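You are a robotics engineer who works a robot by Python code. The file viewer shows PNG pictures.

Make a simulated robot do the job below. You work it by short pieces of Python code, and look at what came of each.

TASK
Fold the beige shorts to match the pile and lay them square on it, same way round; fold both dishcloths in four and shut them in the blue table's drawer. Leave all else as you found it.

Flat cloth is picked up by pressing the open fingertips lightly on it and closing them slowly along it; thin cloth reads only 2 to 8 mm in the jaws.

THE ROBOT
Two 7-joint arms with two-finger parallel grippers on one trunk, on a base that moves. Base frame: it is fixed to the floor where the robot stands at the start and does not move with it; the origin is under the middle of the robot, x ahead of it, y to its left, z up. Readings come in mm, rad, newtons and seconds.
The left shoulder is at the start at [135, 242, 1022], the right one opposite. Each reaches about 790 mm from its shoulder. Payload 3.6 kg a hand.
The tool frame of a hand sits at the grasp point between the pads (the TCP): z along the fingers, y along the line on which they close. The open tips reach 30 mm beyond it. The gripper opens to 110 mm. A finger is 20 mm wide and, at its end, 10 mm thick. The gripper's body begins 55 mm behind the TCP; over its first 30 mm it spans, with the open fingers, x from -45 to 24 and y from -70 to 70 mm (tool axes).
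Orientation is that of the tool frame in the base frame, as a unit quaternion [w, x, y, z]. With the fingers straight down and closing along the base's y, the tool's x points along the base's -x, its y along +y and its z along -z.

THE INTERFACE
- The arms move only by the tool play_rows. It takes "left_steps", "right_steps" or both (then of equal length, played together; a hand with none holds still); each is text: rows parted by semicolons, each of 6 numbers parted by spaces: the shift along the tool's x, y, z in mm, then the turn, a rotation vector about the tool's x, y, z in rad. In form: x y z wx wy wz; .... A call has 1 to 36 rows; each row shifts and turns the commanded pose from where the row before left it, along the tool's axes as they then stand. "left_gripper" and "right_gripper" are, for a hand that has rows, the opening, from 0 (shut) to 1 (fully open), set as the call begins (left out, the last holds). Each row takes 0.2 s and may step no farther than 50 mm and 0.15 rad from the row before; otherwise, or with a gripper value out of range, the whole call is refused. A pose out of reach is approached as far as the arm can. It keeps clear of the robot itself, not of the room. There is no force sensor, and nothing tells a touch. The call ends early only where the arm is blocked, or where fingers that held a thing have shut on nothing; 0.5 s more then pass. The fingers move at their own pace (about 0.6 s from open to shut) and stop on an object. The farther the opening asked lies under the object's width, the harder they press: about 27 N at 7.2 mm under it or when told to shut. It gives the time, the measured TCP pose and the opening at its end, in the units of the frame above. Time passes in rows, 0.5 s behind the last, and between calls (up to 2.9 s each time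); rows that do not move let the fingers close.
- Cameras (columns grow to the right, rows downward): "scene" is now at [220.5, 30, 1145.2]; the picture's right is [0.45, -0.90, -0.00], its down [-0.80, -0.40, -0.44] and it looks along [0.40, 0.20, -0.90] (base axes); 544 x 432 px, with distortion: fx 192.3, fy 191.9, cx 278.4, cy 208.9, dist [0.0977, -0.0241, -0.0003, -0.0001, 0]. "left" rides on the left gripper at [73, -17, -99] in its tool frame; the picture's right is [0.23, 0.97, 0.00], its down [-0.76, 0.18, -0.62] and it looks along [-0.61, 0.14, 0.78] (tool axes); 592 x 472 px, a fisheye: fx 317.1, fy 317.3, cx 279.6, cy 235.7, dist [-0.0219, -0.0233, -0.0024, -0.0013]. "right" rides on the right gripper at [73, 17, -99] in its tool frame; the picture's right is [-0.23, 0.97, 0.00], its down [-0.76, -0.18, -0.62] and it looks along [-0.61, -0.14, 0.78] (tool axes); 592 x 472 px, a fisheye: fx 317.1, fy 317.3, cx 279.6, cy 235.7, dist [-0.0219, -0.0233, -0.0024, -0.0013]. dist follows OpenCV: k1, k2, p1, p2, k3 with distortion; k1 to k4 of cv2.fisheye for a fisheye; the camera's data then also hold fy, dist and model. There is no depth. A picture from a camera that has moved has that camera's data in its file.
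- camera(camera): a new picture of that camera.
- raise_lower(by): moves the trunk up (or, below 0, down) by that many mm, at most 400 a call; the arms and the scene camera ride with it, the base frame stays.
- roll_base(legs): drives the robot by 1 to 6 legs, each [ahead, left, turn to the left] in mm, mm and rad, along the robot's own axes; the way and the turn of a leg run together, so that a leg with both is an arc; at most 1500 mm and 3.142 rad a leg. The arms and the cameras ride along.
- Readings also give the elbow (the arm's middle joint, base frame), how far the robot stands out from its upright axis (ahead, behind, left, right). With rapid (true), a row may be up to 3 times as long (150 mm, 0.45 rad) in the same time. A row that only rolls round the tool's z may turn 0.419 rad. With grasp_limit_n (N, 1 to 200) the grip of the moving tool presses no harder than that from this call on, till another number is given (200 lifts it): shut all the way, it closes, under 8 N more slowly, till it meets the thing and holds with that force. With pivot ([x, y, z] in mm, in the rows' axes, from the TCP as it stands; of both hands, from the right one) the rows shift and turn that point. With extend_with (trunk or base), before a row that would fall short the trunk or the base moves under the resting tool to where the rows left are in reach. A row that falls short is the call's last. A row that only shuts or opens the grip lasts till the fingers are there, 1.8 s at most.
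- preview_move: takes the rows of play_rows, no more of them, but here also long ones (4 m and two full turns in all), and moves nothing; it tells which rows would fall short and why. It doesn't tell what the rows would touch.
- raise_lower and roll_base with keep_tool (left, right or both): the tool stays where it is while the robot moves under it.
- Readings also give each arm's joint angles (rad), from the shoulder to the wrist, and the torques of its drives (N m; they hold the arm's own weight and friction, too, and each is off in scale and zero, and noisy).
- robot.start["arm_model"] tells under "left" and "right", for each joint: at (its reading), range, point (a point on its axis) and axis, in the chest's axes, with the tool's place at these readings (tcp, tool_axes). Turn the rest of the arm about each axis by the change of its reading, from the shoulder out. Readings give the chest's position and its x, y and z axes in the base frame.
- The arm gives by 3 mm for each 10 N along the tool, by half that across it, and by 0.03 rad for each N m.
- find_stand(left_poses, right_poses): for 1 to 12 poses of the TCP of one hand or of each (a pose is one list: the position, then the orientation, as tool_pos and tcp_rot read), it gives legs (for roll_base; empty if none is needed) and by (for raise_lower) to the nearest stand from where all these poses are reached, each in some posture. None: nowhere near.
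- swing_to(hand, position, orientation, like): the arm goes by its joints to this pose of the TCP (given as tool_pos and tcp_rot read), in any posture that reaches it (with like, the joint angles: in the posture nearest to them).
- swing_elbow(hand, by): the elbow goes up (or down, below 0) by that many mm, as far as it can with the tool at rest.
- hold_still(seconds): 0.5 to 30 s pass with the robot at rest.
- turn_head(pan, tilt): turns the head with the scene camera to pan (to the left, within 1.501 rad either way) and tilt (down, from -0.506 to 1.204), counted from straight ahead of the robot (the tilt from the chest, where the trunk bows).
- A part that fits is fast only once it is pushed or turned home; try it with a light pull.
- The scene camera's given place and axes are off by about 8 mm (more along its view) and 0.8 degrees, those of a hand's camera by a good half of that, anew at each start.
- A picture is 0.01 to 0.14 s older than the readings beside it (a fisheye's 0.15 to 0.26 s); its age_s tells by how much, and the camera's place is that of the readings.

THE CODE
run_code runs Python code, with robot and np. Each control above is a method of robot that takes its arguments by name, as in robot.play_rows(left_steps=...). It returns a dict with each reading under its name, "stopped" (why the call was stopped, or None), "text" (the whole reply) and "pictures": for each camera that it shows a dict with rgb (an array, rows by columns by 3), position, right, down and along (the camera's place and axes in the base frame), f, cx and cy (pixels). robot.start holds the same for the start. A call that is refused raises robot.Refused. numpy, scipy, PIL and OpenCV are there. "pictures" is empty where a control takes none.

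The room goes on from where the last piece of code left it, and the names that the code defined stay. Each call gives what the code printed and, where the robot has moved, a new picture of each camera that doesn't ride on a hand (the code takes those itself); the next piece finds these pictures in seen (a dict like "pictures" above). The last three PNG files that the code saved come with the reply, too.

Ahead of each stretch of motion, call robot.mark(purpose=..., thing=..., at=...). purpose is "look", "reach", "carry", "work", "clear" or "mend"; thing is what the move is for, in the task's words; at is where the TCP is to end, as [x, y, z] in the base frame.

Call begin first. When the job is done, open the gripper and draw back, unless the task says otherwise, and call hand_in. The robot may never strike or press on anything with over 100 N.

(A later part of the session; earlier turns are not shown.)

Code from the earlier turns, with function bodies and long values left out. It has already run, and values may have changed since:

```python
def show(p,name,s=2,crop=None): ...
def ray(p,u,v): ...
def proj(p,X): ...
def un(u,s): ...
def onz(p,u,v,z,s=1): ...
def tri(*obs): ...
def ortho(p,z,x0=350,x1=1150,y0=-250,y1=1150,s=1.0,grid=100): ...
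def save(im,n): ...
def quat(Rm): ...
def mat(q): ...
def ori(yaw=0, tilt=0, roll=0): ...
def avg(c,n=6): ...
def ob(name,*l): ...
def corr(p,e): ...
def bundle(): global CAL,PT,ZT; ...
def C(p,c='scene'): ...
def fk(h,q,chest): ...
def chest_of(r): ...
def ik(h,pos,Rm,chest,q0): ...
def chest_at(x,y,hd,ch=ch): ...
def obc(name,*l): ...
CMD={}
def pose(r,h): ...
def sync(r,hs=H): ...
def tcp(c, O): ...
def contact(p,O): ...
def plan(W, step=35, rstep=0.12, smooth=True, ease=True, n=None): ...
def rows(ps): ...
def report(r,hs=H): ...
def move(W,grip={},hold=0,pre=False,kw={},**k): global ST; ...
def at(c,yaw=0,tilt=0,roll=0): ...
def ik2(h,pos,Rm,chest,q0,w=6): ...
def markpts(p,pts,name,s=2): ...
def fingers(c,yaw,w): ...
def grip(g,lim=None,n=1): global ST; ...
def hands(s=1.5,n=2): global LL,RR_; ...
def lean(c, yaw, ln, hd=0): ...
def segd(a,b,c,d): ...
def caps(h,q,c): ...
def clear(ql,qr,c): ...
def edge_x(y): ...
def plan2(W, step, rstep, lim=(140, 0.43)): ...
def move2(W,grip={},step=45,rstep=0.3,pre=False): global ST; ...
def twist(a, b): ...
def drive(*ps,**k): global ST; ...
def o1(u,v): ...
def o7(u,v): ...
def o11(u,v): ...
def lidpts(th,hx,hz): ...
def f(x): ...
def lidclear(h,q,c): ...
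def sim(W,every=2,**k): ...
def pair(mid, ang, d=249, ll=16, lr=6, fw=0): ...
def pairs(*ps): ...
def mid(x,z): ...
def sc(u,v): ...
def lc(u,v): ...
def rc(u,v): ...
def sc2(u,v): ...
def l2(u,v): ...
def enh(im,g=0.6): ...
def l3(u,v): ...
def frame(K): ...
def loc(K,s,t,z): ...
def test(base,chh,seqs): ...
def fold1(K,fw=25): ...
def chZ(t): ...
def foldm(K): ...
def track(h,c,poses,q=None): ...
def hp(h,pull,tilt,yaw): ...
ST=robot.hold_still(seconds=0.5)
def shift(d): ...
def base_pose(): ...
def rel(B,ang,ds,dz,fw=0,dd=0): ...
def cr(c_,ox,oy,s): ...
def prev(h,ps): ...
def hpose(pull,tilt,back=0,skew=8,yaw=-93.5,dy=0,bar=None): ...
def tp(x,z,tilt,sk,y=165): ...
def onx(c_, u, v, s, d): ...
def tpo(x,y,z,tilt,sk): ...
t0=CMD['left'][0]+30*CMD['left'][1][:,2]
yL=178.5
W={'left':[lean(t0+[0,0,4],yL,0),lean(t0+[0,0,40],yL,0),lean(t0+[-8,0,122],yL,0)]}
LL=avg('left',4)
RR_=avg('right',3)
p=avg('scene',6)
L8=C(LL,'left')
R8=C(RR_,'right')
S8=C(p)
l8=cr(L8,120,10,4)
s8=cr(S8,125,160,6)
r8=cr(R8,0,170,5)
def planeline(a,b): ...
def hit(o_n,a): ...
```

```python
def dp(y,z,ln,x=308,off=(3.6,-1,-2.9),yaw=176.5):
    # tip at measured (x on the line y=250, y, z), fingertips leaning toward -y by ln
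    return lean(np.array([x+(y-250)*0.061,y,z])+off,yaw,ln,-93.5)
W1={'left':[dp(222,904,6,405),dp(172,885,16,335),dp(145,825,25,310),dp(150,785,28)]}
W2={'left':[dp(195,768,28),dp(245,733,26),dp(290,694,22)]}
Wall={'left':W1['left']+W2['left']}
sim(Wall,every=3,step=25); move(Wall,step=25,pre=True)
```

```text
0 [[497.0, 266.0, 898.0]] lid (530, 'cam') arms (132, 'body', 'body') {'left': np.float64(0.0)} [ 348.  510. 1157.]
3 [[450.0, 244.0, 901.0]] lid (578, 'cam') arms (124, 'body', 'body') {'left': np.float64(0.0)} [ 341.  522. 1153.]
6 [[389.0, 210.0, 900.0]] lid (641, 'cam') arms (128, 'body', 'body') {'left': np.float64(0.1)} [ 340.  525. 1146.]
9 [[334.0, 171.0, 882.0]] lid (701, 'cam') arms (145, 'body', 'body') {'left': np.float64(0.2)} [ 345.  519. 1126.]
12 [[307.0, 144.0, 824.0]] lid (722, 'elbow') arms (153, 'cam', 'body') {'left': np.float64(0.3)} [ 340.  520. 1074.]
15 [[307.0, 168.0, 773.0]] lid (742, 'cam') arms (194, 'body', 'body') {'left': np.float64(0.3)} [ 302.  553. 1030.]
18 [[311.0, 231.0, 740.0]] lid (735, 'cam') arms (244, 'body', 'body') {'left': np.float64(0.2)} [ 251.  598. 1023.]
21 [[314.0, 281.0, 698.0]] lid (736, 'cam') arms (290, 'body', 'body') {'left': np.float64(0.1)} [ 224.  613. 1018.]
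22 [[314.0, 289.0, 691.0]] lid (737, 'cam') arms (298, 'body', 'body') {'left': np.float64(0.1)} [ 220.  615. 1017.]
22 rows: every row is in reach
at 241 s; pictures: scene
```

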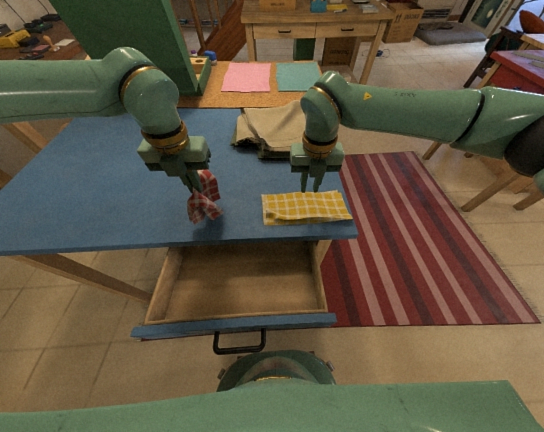

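```python
robot.mark(purpose='carry',thing='red dishcloth',at=[310,301,722])
move(W1,step=25); print('out of reach' in ST['text'])
p=avg('scene',3); show(enh(p['rgb'],0.8),'s.png',6,(125,180,345,345)); LL=avg('left',2); show(LL,'l.png',2,(60,0,560,340))
```

```text
left tcp [301.9 164.3 810.7] tip [300.1 150.4 784.2] err [-4.5  1.2  2.1] rot err 0.007 open 3.8 q [ 1.43  0.75 -1.79  2.33 -2.41  1.11  1.35] tau [11.2  1.3  6.1  3.2 -0.1 -0.3  0. ]
False
at 244 s; pictures: scene, s.png, l.png
```

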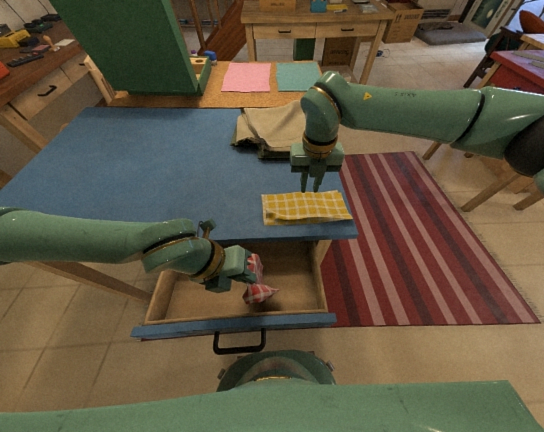

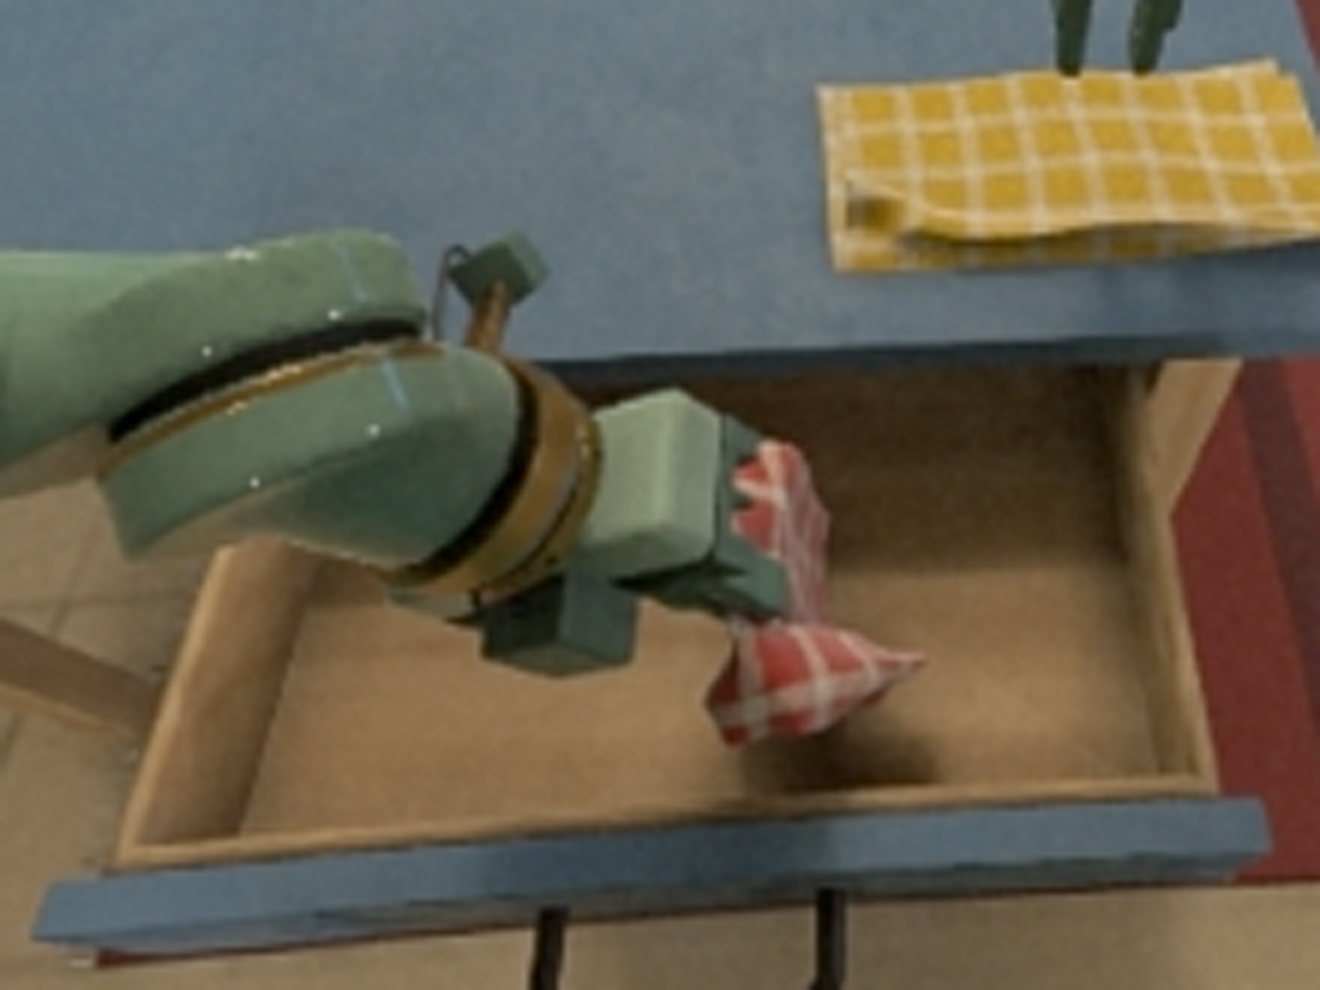

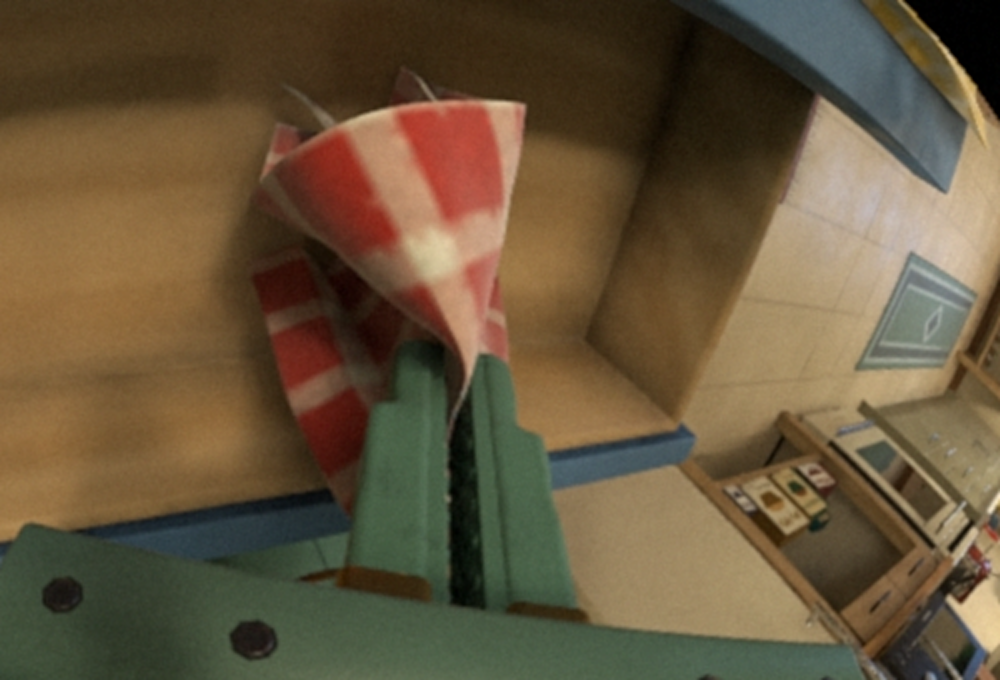

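```python
W2={'left':[dp(168,772,28),dp(200,762,28),dp(247,730,26),dp(288,695,22)]}
move(W2,step=17); print('out of reach' in ST['text'])
p=avg('scene',3); show(enh(p['rgb'],0.8),'s.png',6,(125,210,345,345)); LL=avg('left',2); show(enh(LL['rgb'],0.8),'l.png',2.4,(60,0,560,340))
```

```text
left tcp [310.9 298.7 722. ] tip [309.5 287.6 694.1] err [-3.7  0.5  2.1] rot err 0.006 open 3.8 q [ 1.33  1.08 -1.94  2.19 -2.33  0.89  0.99] tau [ 8.6  3.   5.   3.4 -0.  -0.2  0. ]
False
at 247 s; pictures: scene, s.png, l.png
```

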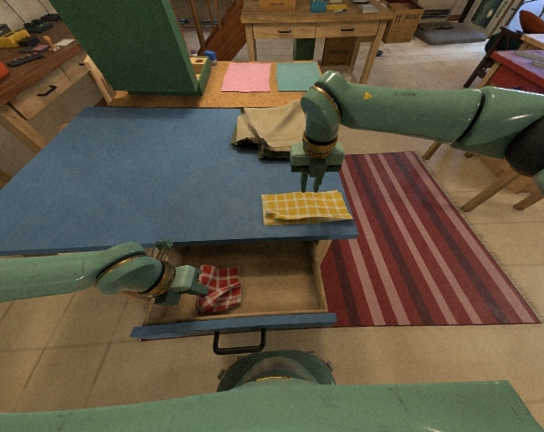

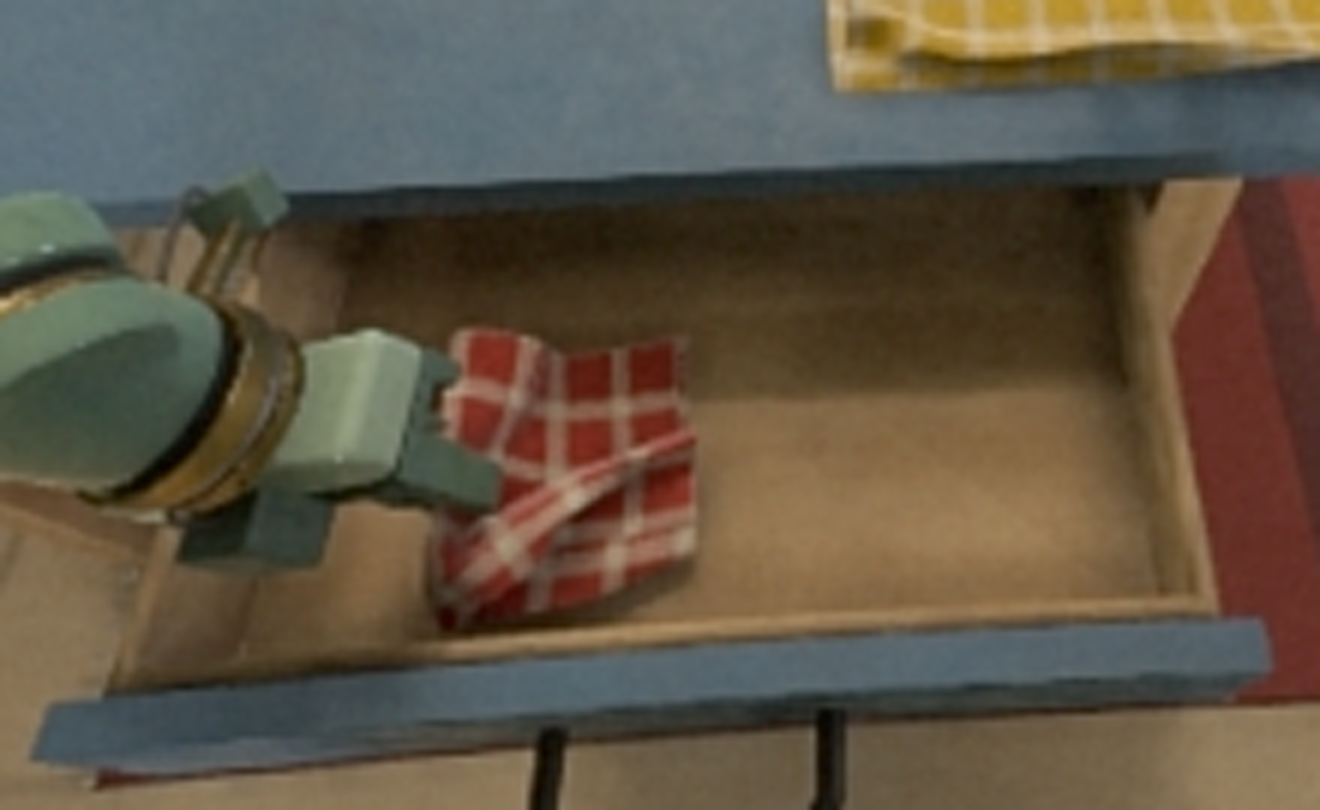

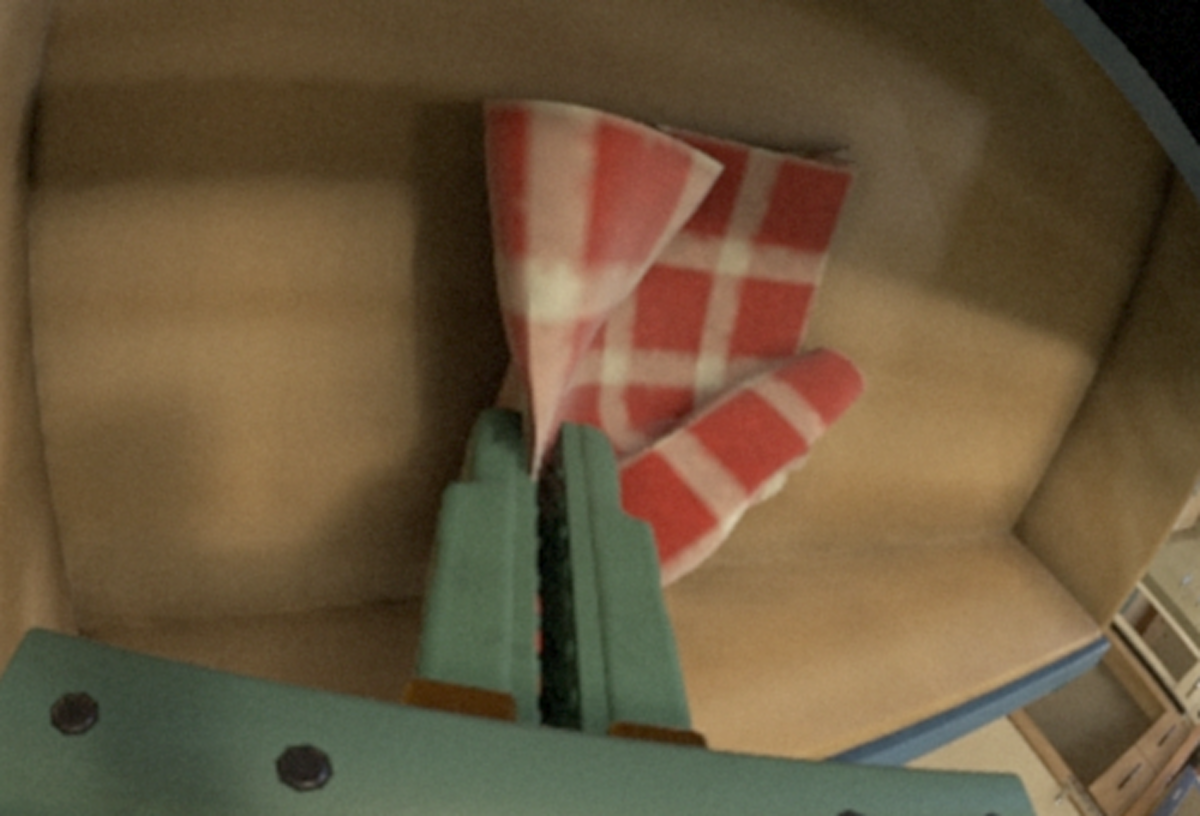

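```python
robot.mark(purpose='clear',thing='red dishcloth',at=[320,315,810])
move({'left':[dp(291,697,22)]},grip={'left':28},step=5,ease=False,hold=1)
move({'left':[dp(308,708,20),dp(315,745,14),dp(305,790,6,315)]},step=20)
p=avg('scene',4); show(enh(p['rgb'],0.8),'s.png',8,(150,240,290,340)); LL=avg('left',3); show(enh(LL['rgb'],0.8),'l.png',3,(120,0,520,320))
```

```text
left tcp [311.1 301.9 724.8] tip [310.  290.9 696.9] err [-3.7  0.7  2.9] rot err 0.007 open 27.8 q [ 1.34  1.09 -1.94  2.2  -2.32  0.89  0.97] tau [ 8.5  2.7  5.3  3.6 -0.  -0.3  0. ]
left tcp [317.8 308.  819.7] tip [316.8 304.9 789.9] err [-4.3  0.9  2.8] rot err 0.006 open 27.8 q [ 1.66  1.03 -1.93  2.42 -2.37  1.44  1.03] tau [ 9.5  0.8  5.6  1.9  0.  -0.2 -0.1]
at 250 s; pictures: scene, s.png, l.png
```

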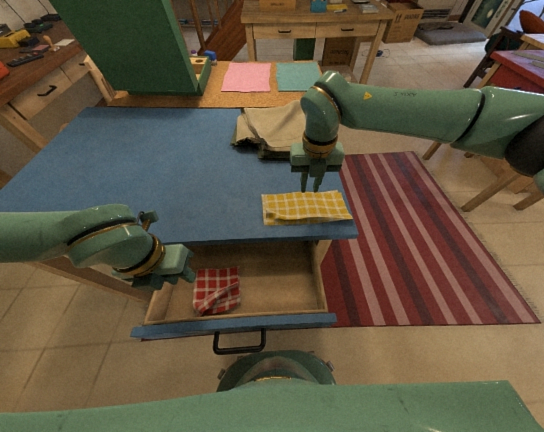

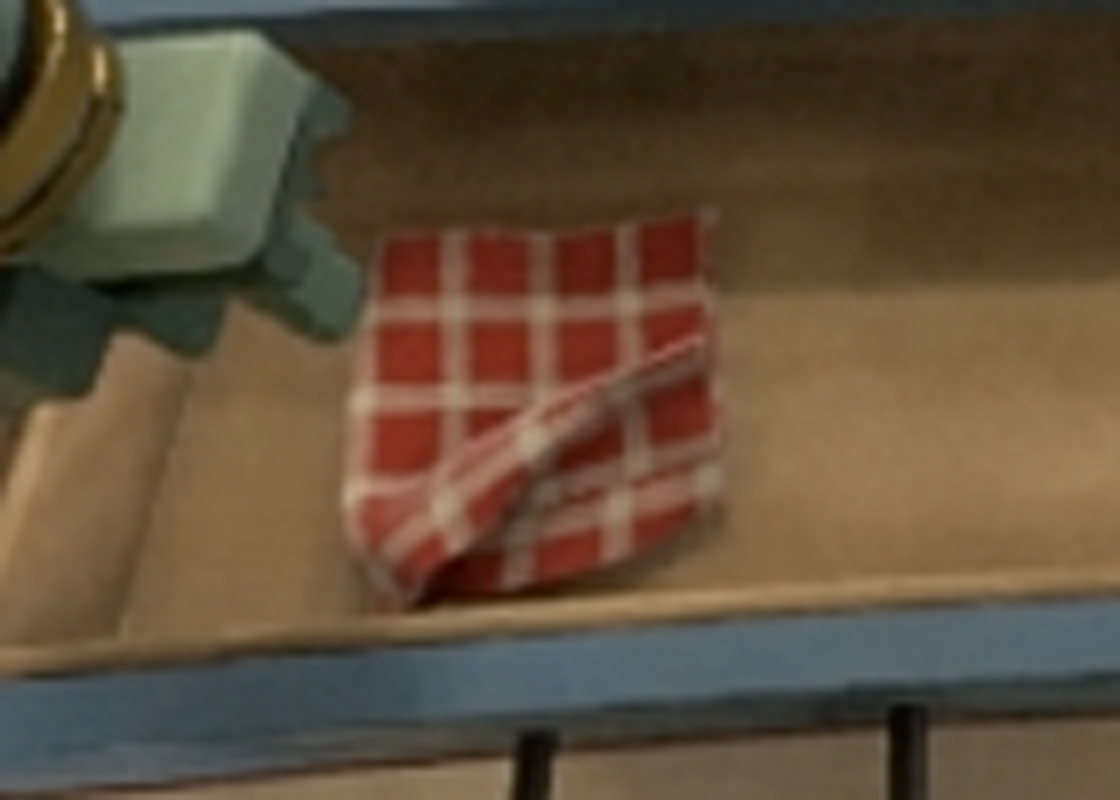

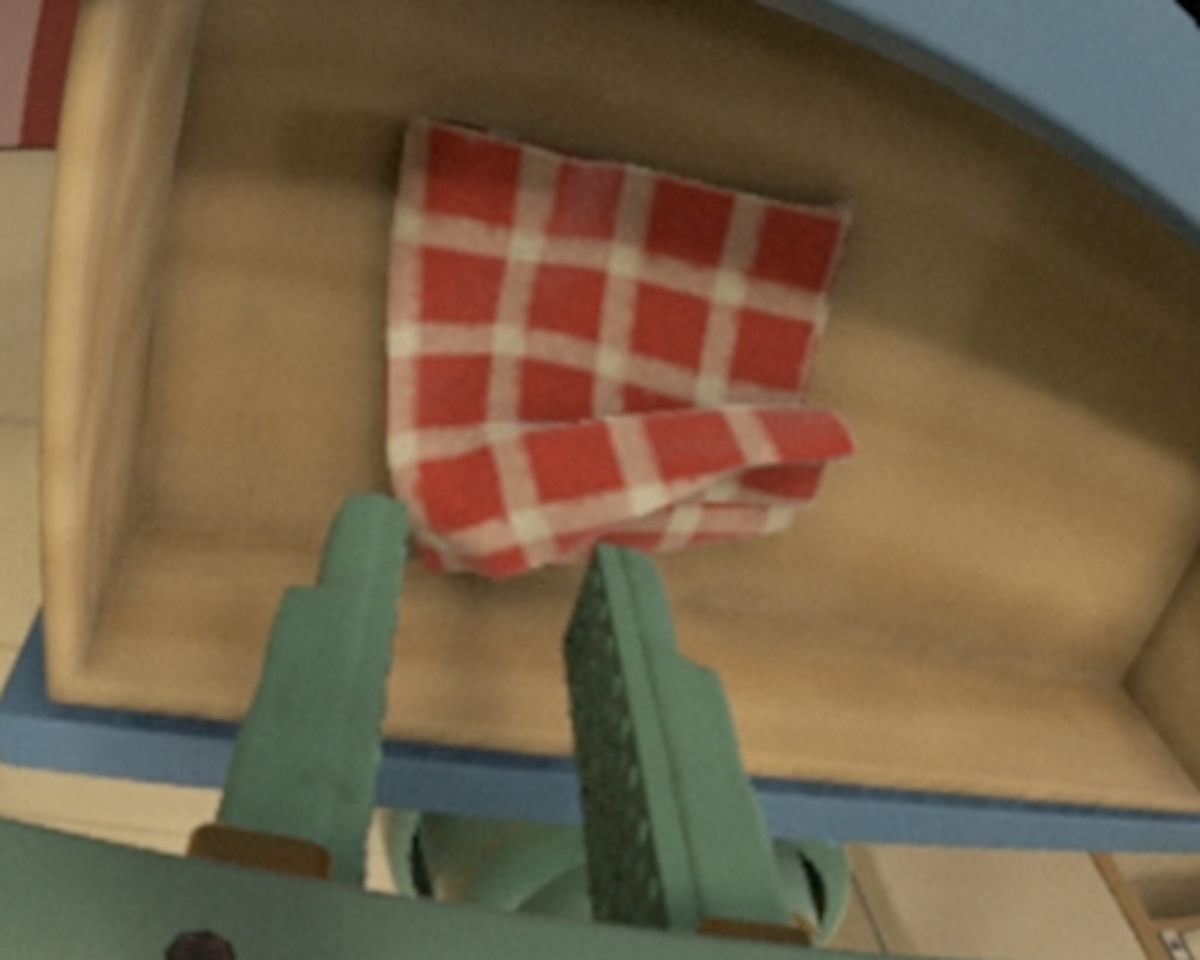

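```python
L9=C(LL,'left'); S9=C(p); l9=cr(L9,120,0,3); s9=cr(S9,150,240,8)
for n,a,b in [('far right',s9(715,208),l9(850,208)),('far left',s9(378,238),l9(412,120)),('fin end',s9(706,338),l9(835,412)),('fin end b',s9(708,358),l9(855,452)),('fin x1',s9(615,392),l9(755,450)),('fin x2',s9(535,438),l9(648,498)),('fin x3',s9(447,510),l9(532,530)),
  ('corner',s9(395,600),l9(430,565)),('near right',s9(718,480),l9(790,520)),('near right up',s9(718,440),l9(815,495)),('mid',s9(452,312),l9(527,245)),('mid2',s9(545,312),l9(622,262)),('left edge',s9(358,400),l9(402,340)),('left edge2',s9(355,497),l9(400,448)),('fin x3 up',s9(447,480),l9(502,435))]:
    print(n,tri(a,b))
save(np.hstack([ortho(L9,680,230,410,150,340,3.5,20),ortho(S9,680,230,410,150,340,3.5,20)]),'o.png')
```

```text
far right (array([378.8, 201.2, 673.1]), [2.2, 2.2])
far left (array([377.6, 321.4, 683.8]), [1.6, 1.6])
fin end (array([324. , 199.4, 695.7]), [1.9, 1.9])
fin end b (array([315.9, 195.9, 705.1]), [3.5, 3.5])
fin x1 (array([309.6, 225.7, 704.5]), [4.7, 4.7])
fin x2 (array([295.2, 250.9, 709.1]), [2.1, 2.1])
fin x3 (array([278.9, 277.5, 703.3]), [2.6, 2.6])
corner (array([257.2, 297.8, 686.1]), [0.1, 0.1])
near right (array([282.3, 195.1, 682.8]), [3.4, 3.4])
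near right up (array([293.9, 194. , 689. ]), [4.1, 4.1])
mid (array([348.5, 290. , 684.1]), [3.4, 3.4])
mid2 (array([347.3, 261.4, 672.9]), [2.2, 2.2])
left edge (array([320.8, 316.7, 687.5]), [2.8, 2.8])
left edge2 (array([290.4, 313. , 686. ]), [2.7, 2.7])
fin x3 up (array([294. , 285.9, 678.9]), [3.3, 3.3])
at 250 s; pictures: o.png
```

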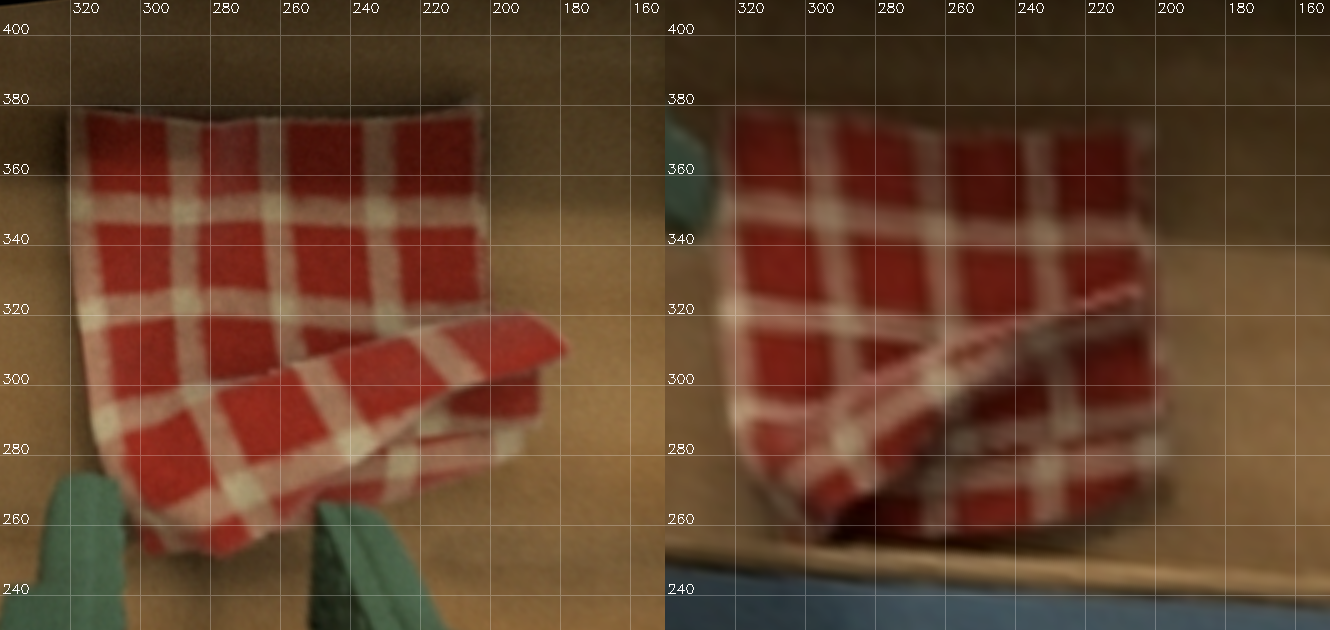

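```python
def sp(x,y,z,yaw=188,fw=10): return lean(np.array([x+4,y-0.8,z-2.6]),yaw,fw,0)
Wl=[sp(332,262,750,184,6),sp(341,231,708,190,10),sp(337,228,687,190,10),sp(312,227,688,186,11),sp(284,226,692,180,11),sp(284,232,730,178,6),sp(300,270,790,177,0)]
r0=CMD['right'][0]+30*CMD['right'][1][:,2]; r1_=np.array([497.5,-15.5,806])
Wr=[lean(r0+(r1_-r0)*a,-185+1.0*a,0,0) for a in (0.15,0.35,0.45,0.55,0.68,0.82,1)]
W={'left':Wl,'right':Wr}
sim(W,every=2,step=17)
pl=plan(W,step=17); t=robot.preview_move(**{h+'_steps':'; '.join(rows(pl[h])) for h in pl})['text']; print(t)
print('camera low point',[(P_+O@np.array([101,-17,-74.])).round().tolist() for P_,O in pl['left'][4:12]])
```

```text
0 [[322.0, 304.0, 787.0], [495.0, -15.0, 872.0]] lid (713, 'cam') arms (246, 'body', 'body') {'left': np.float64(0.4), 'right': np.float64(0.0)} [ 270.  601. 1082.]
2 [[327.0, 289.0, 776.0], [495.0, -15.0, 869.0]] lid (716, 'cam') arms (233, 'body', 'body') {'left': np.float64(0.3), 'right': np.float64(0.0)} [ 293.  580. 1081.]
4 [[334.0, 268.0, 755.0], [495.0, -15.0, 864.0]] lid (723, 'cam') arms (217, 'body', 'body') {'left': np.float64(0.3), 'right': np.float64(0.0)} [ 327.  541. 1081.]
6 [[340.0, 247.0, 733.0], [496.0, -15.0, 858.0]] lid (711, 'elbow') arms (200, 'wrist', 'body') {'left': np.float64(0.3), 'right': np.float64(0.0)} [ 349.  505. 1077.]
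8 [[345.0, 231.0, 707.0], [496.0, -15.0, 849.0]] lid (699, 'elbow') arms (192, 'wrist', 'body') {'left': np.float64(0.4), 'right': np.float64(0.0)} [ 360.  477. 1066.]
10 [[336.0, 227.0, 685.0], [496.0, -15.0, 840.0]] lid (699, 'elbow') arms (198, 'wrist', 'body') {'left': np.float64(0.5), 'right': np.float64(0.0)} [ 362.  466. 1051.]
12 [[300.0, 226.0, 687.0], [497.0, -15.0, 832.0]] lid (691, 'elbow') arms (223, 'cam', 'body') {'left': np.float64(0.7), 'right': np.float64(0.0)} [ 368.  448. 1052.]
14 [[288.0, 226.0, 701.0], [497.0, -15.0, 823.0]] lid (690, 'elbow') arms (216, 'cam', 'body') {'left': np.float64(0.6), 'right': np.float64(0.0)} [ 368.  452. 1059.]
16 [[289.0, 233.0, 734.0], [497.0, -15.0, 816.0]] lid (697, 'elbow') arms (205, 'cam', 'body') {'left': np.float64(0.5), 'right': np.float64(0.0)} [ 361.  478. 1075.]
18 [[294.0, 246.0, 761.0], [497.0, -15.0, 811.0]] lid (710, 'elbow') arms (205, 'cam', 'body') {'left': np.float64(0.4), 'right': np.float64(0.0)} [ 349.  507. 1086.]
20 [[302.0, 264.0, 782.0], [497.0, -15.0, 807.0]] lid (729, 'elbow') arms (212, 'body', 'body') {'left': np.float64(0.4), 'right': np.float64(0.0)} [ 332.  537. 1094.]
21 [[304.0, 269.0, 787.0], [498.0, -16.0, 806.0]] lid (735, 'elbow') arms (213, 'body', 'body') {'left': np.float64(0.4), 'right': np.float64(0.0)} [ 326.  544. 1095.]
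every row is in reach
camera low point [[425.0, 292.0, 867.0], [424.0, 283.0, 859.0], [424.0, 275.0, 849.0], [424.0, 268.0, 838.0], [422.0, 265.0, 826.0], [420.0, 262.0, 809.0], [413.0, 259.0, 804.0], [396.0, 254.0, 806.0]]
at 250 s; pictures: scene
```

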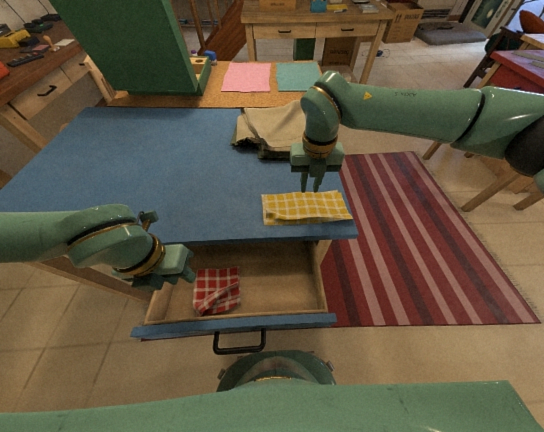

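```python
robot.mark(purpose='mend',thing='red dishcloth',at=[280,226,721])
move(W,grip={'left':30,'right':62},step=17); print('out of reach' in ST['text'])
p=avg('scene',4); show(enh(p['rgb'],0.8),'s.png',8,(150,240,290,340)); LL=avg('left',3); show(enh(LL['rgb'],0.8),'l.png',3,(120,0,520,320)); RR_=avg('right',2); show(RR_,'r.png',2,(0,0,592,340))
```

```text
left tcp [299.8 269.  820.1] tip [300.2 269.  790.1] err [-4.2 -0.2  2.7] rot err 0.003 open 30.8 q [ 1.98  0.65 -2.28  2.43 -2.28  1.26  1.46] tau [11.8 -0.5  4.8  1.6 -0.1 -0.   0. ]
right tcp [496.5 -17.  835.1] tip [497.9 -17.  805.1] err [-1.  -1.5 -0.9] rot err 0.011 open 61.9 q [ 1.6   0.45 -1.63  1.54 -2.24  1.72  0.6 ] tau [15.7 -0.   7.4 -0.3  0.2 -0.1 -0.1]
False
at 254 s; pictures: scene, s.png, l.png, r.png
```

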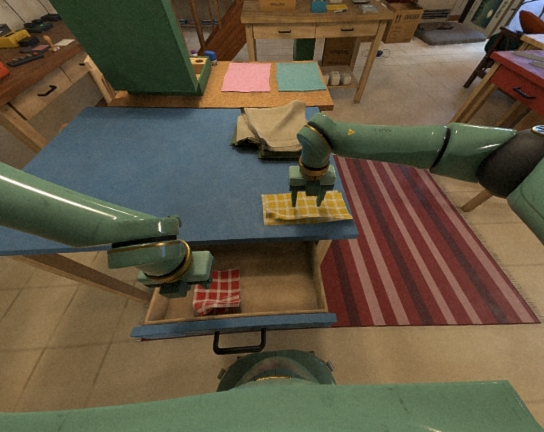

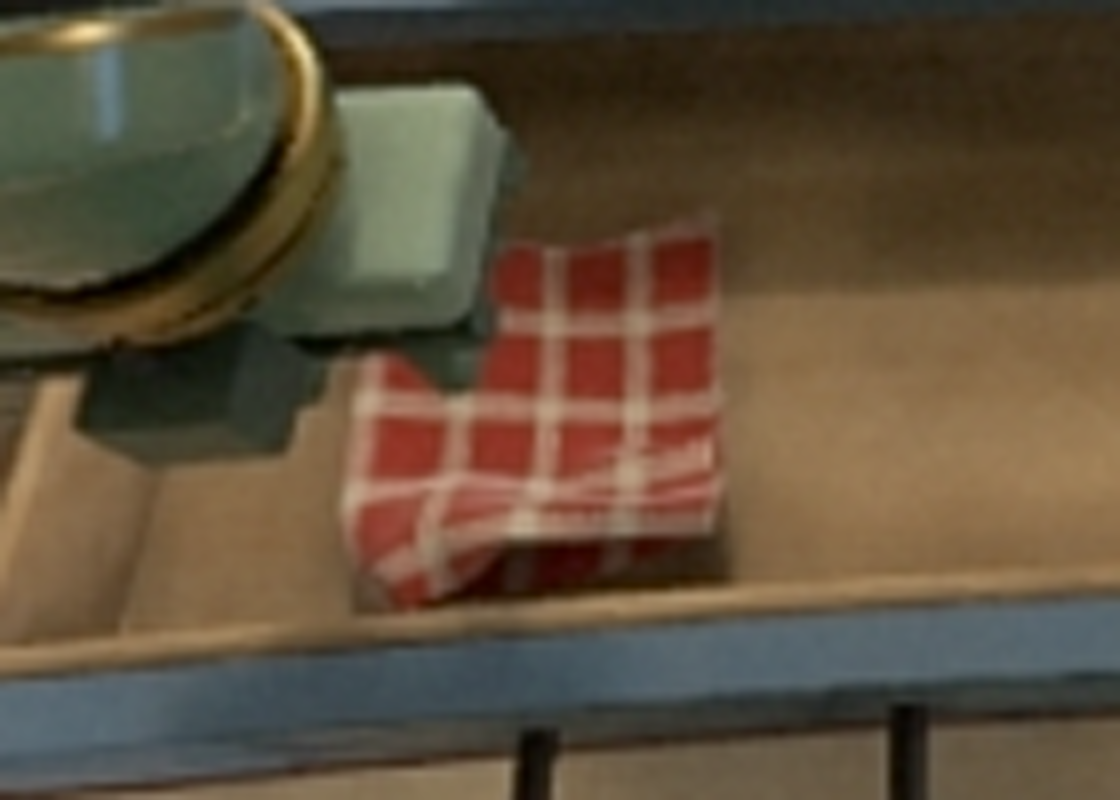

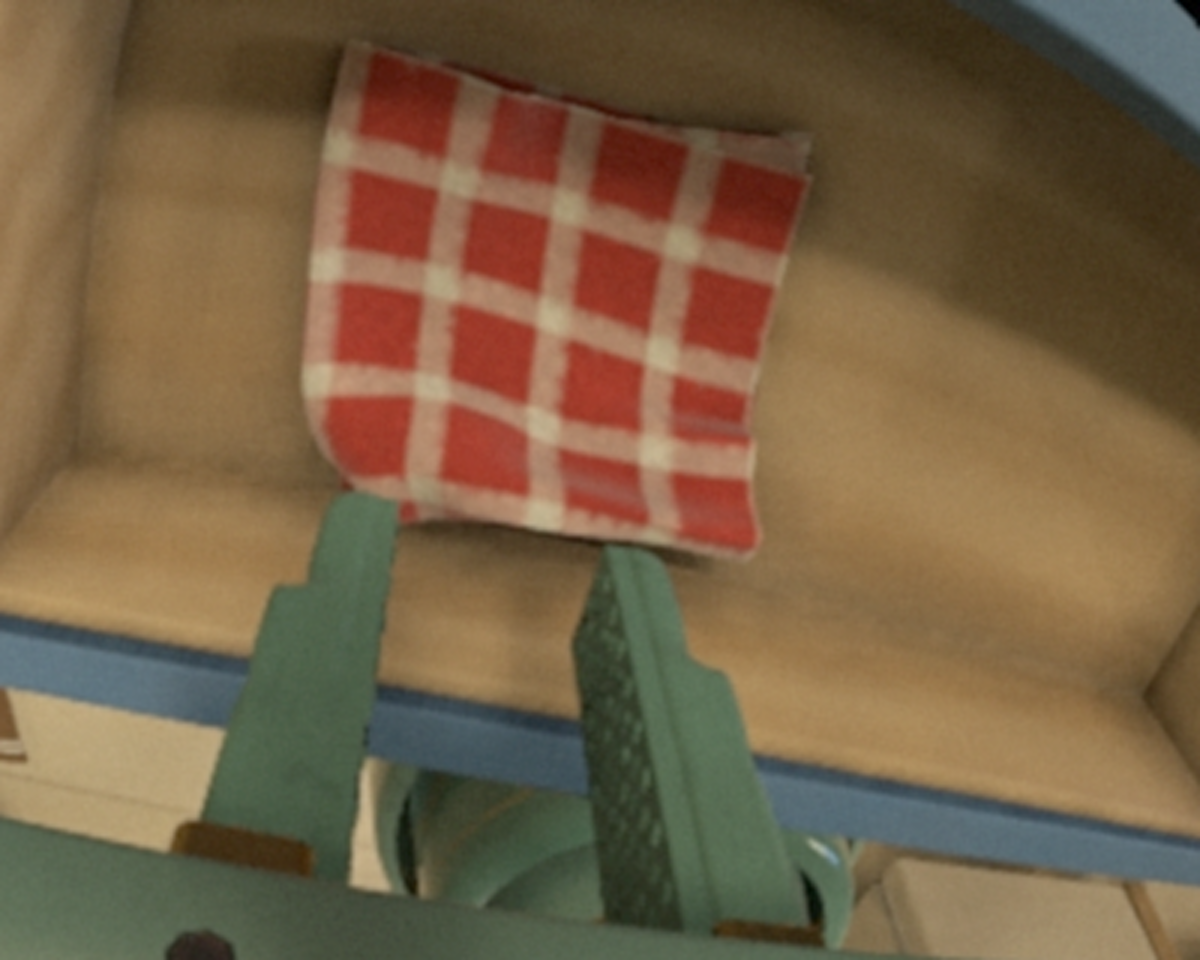

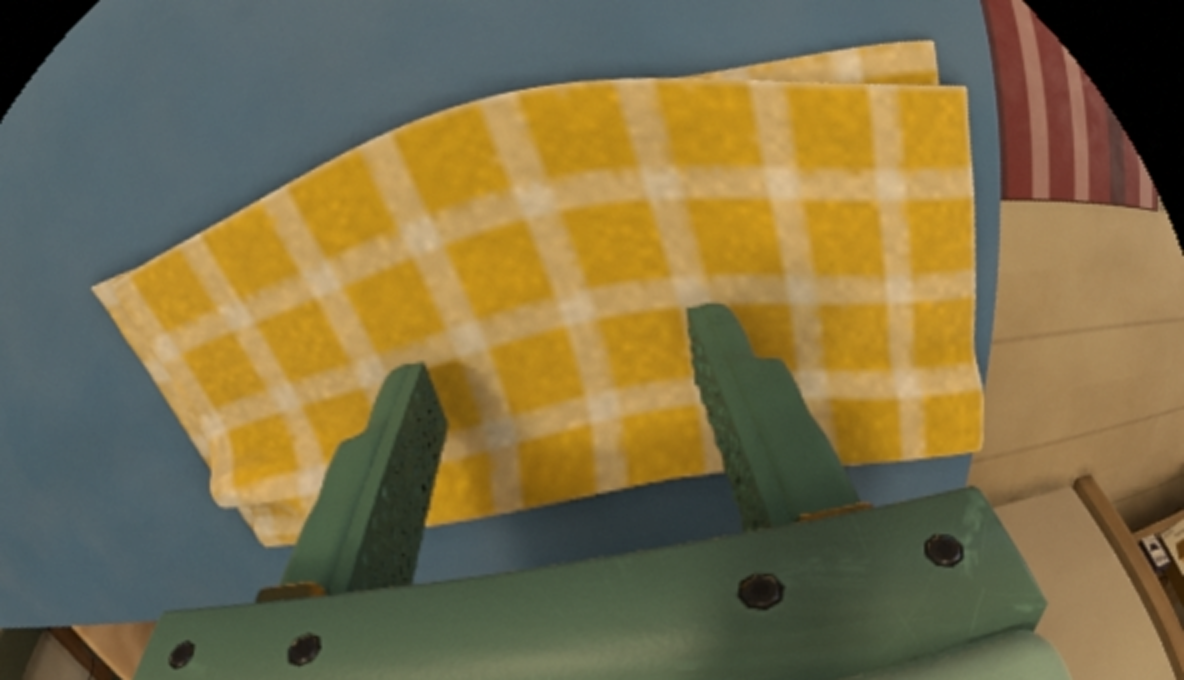

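```python
robot.mark(purpose='reach',thing='yellow dishcloth',at=[486,-17,816])
l0=CMD['left'][0]+30*CMD['left'][1][:,2]; r0=CMD['right'][0]+30*CMD['right'][1][:,2]
W={'left':[lean([335,345,850],177,0,0),lean([370,420,885],177,0,0),lean([385,450,895],177,0,0)],
   'right':[lean(r0+[-7,0,-3],-184,0,0),lean(r0+[-11,0,-12],-184,0,0),lean(r0+[-11,0,-22],-184,0,0)]}
move(W,step=30); print('out of reach' in ST['text'])
e=pose(ST,'right')[0][2]-CMD['right'][0][2]+0.9; print('pressed',e)
assert e>1.2
move(shift({'right':[0,0,float(np.clip(e-3.8,-3,4))]}),grip={'right':0},kw={'grasp_limit_n':7},step=7,ease=False,hold=12)
grip({'right':0},lim=12)
RR_=avg('right',2); show(RR_,'r.png',2,(0,0,592,340))
```

```text
left tcp [380.9 451.  927.7] tip [380.9 451.1 897.7] err [-4.1  1.   2.7] rot err 0.002 open 30.8 q [ 2.31  1.36 -2.17  2.22 -2.07  1.74  0.3 ] tau [ 8.8 -3.6  6.9  0.2  0.1 -0.  -0.1]
right tcp [485.1 -16.7 815.5] tip [486.5 -16.8 785.5] err [-1.4 -1.2  1.5] rot err 0.010 open 61.9 q [ 1.57  0.46 -1.64  1.58 -2.27  1.69  0.65] tau [12.7 -0.4  5.5 -0.3 -0.1 -0.3 -0. ]
False
pressed 2.4
right tcp [485.8 -16.1 815.4] tip [486.5 -16.2 785.4] err [-0.7 -0.6  2.8] rot err 0.007 open 24.2 q [ 1.57  0.46 -1.64  1.58 -2.27  1.69  0.65] tau [10.6  0.7  4.1 -0.8  0.  -0.2 -0. ]
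right tcp [485.6 -16.2 815.4] tip [485.6 -16.1 785.4] err [-0.9 -0.7  2.8] rot err 0.005 open 12.2 q [ 1.57  0.47 -1.64  1.58 -2.28  1.68  0.65] tau [10.2  1.   3.8 -1.   0.2  0.  -0. ]
dt 0.8
at 261 s; pictures: scene, r.png
```

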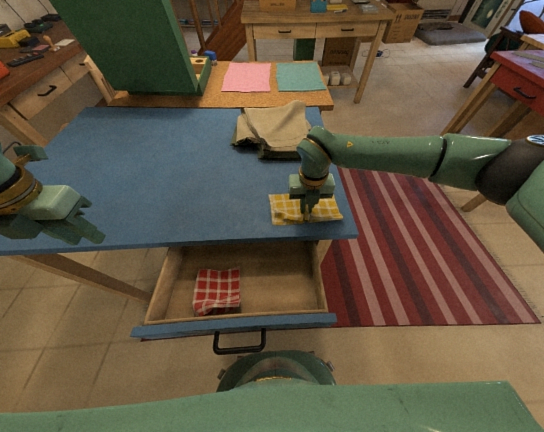

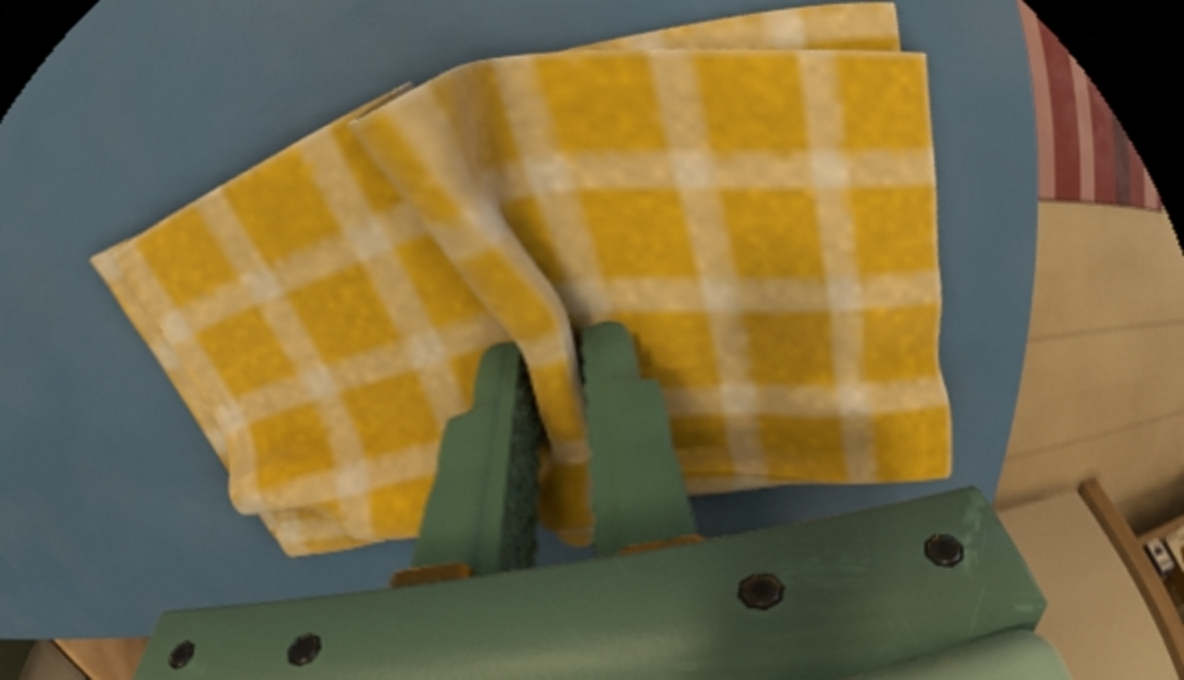

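```python
robot.mark(purpose='work',thing='yellow dishcloth',at=[478,-16,934])
t0=CMD['right'][0]+30*CMD['right'][1][:,2]; yR=-184
W={'right':[lean(t0+[0,0,0.5],yR,0),lean(t0+[0,0,3],yR,0),lean(t0+[0,0,40],yR,0),lean(t0+[-8,0,124],yR,0)]}
pl=plan(W,step=18); rw=['0 0 0 0 0 0']*2+rows(pl['right'])
ST=robot.play_rows(right_steps='; '.join(rw),right_gripper=0,grasp_limit_n=200); CMD['right']=pl['right'][-1]; report(ST,['right'])
p=avg('scene',4); RR_=avg('right',3); LL=avg('left',2)
show(p,'s.png',8,(260,140,370,250)); show(RR_,'r.png',3,(100,0,500,330)); show(LL,'l.png',2,(192,0,592,330))
```

```text
right tcp [478.1 -17.2 936.3] tip [479.2 -17.2 906.3] err [-0.4 -1.7 -0.3] rot err 0.010 open 7.0 q [ 1.8   0.51 -1.59  1.69 -2.15  1.9   0.6 ] tau [15.1 -0.5  7.5 -1.3  0.2 -0.1 -0.1]
at 264 s; pictures: scene, s.png, r.png, l.png
```

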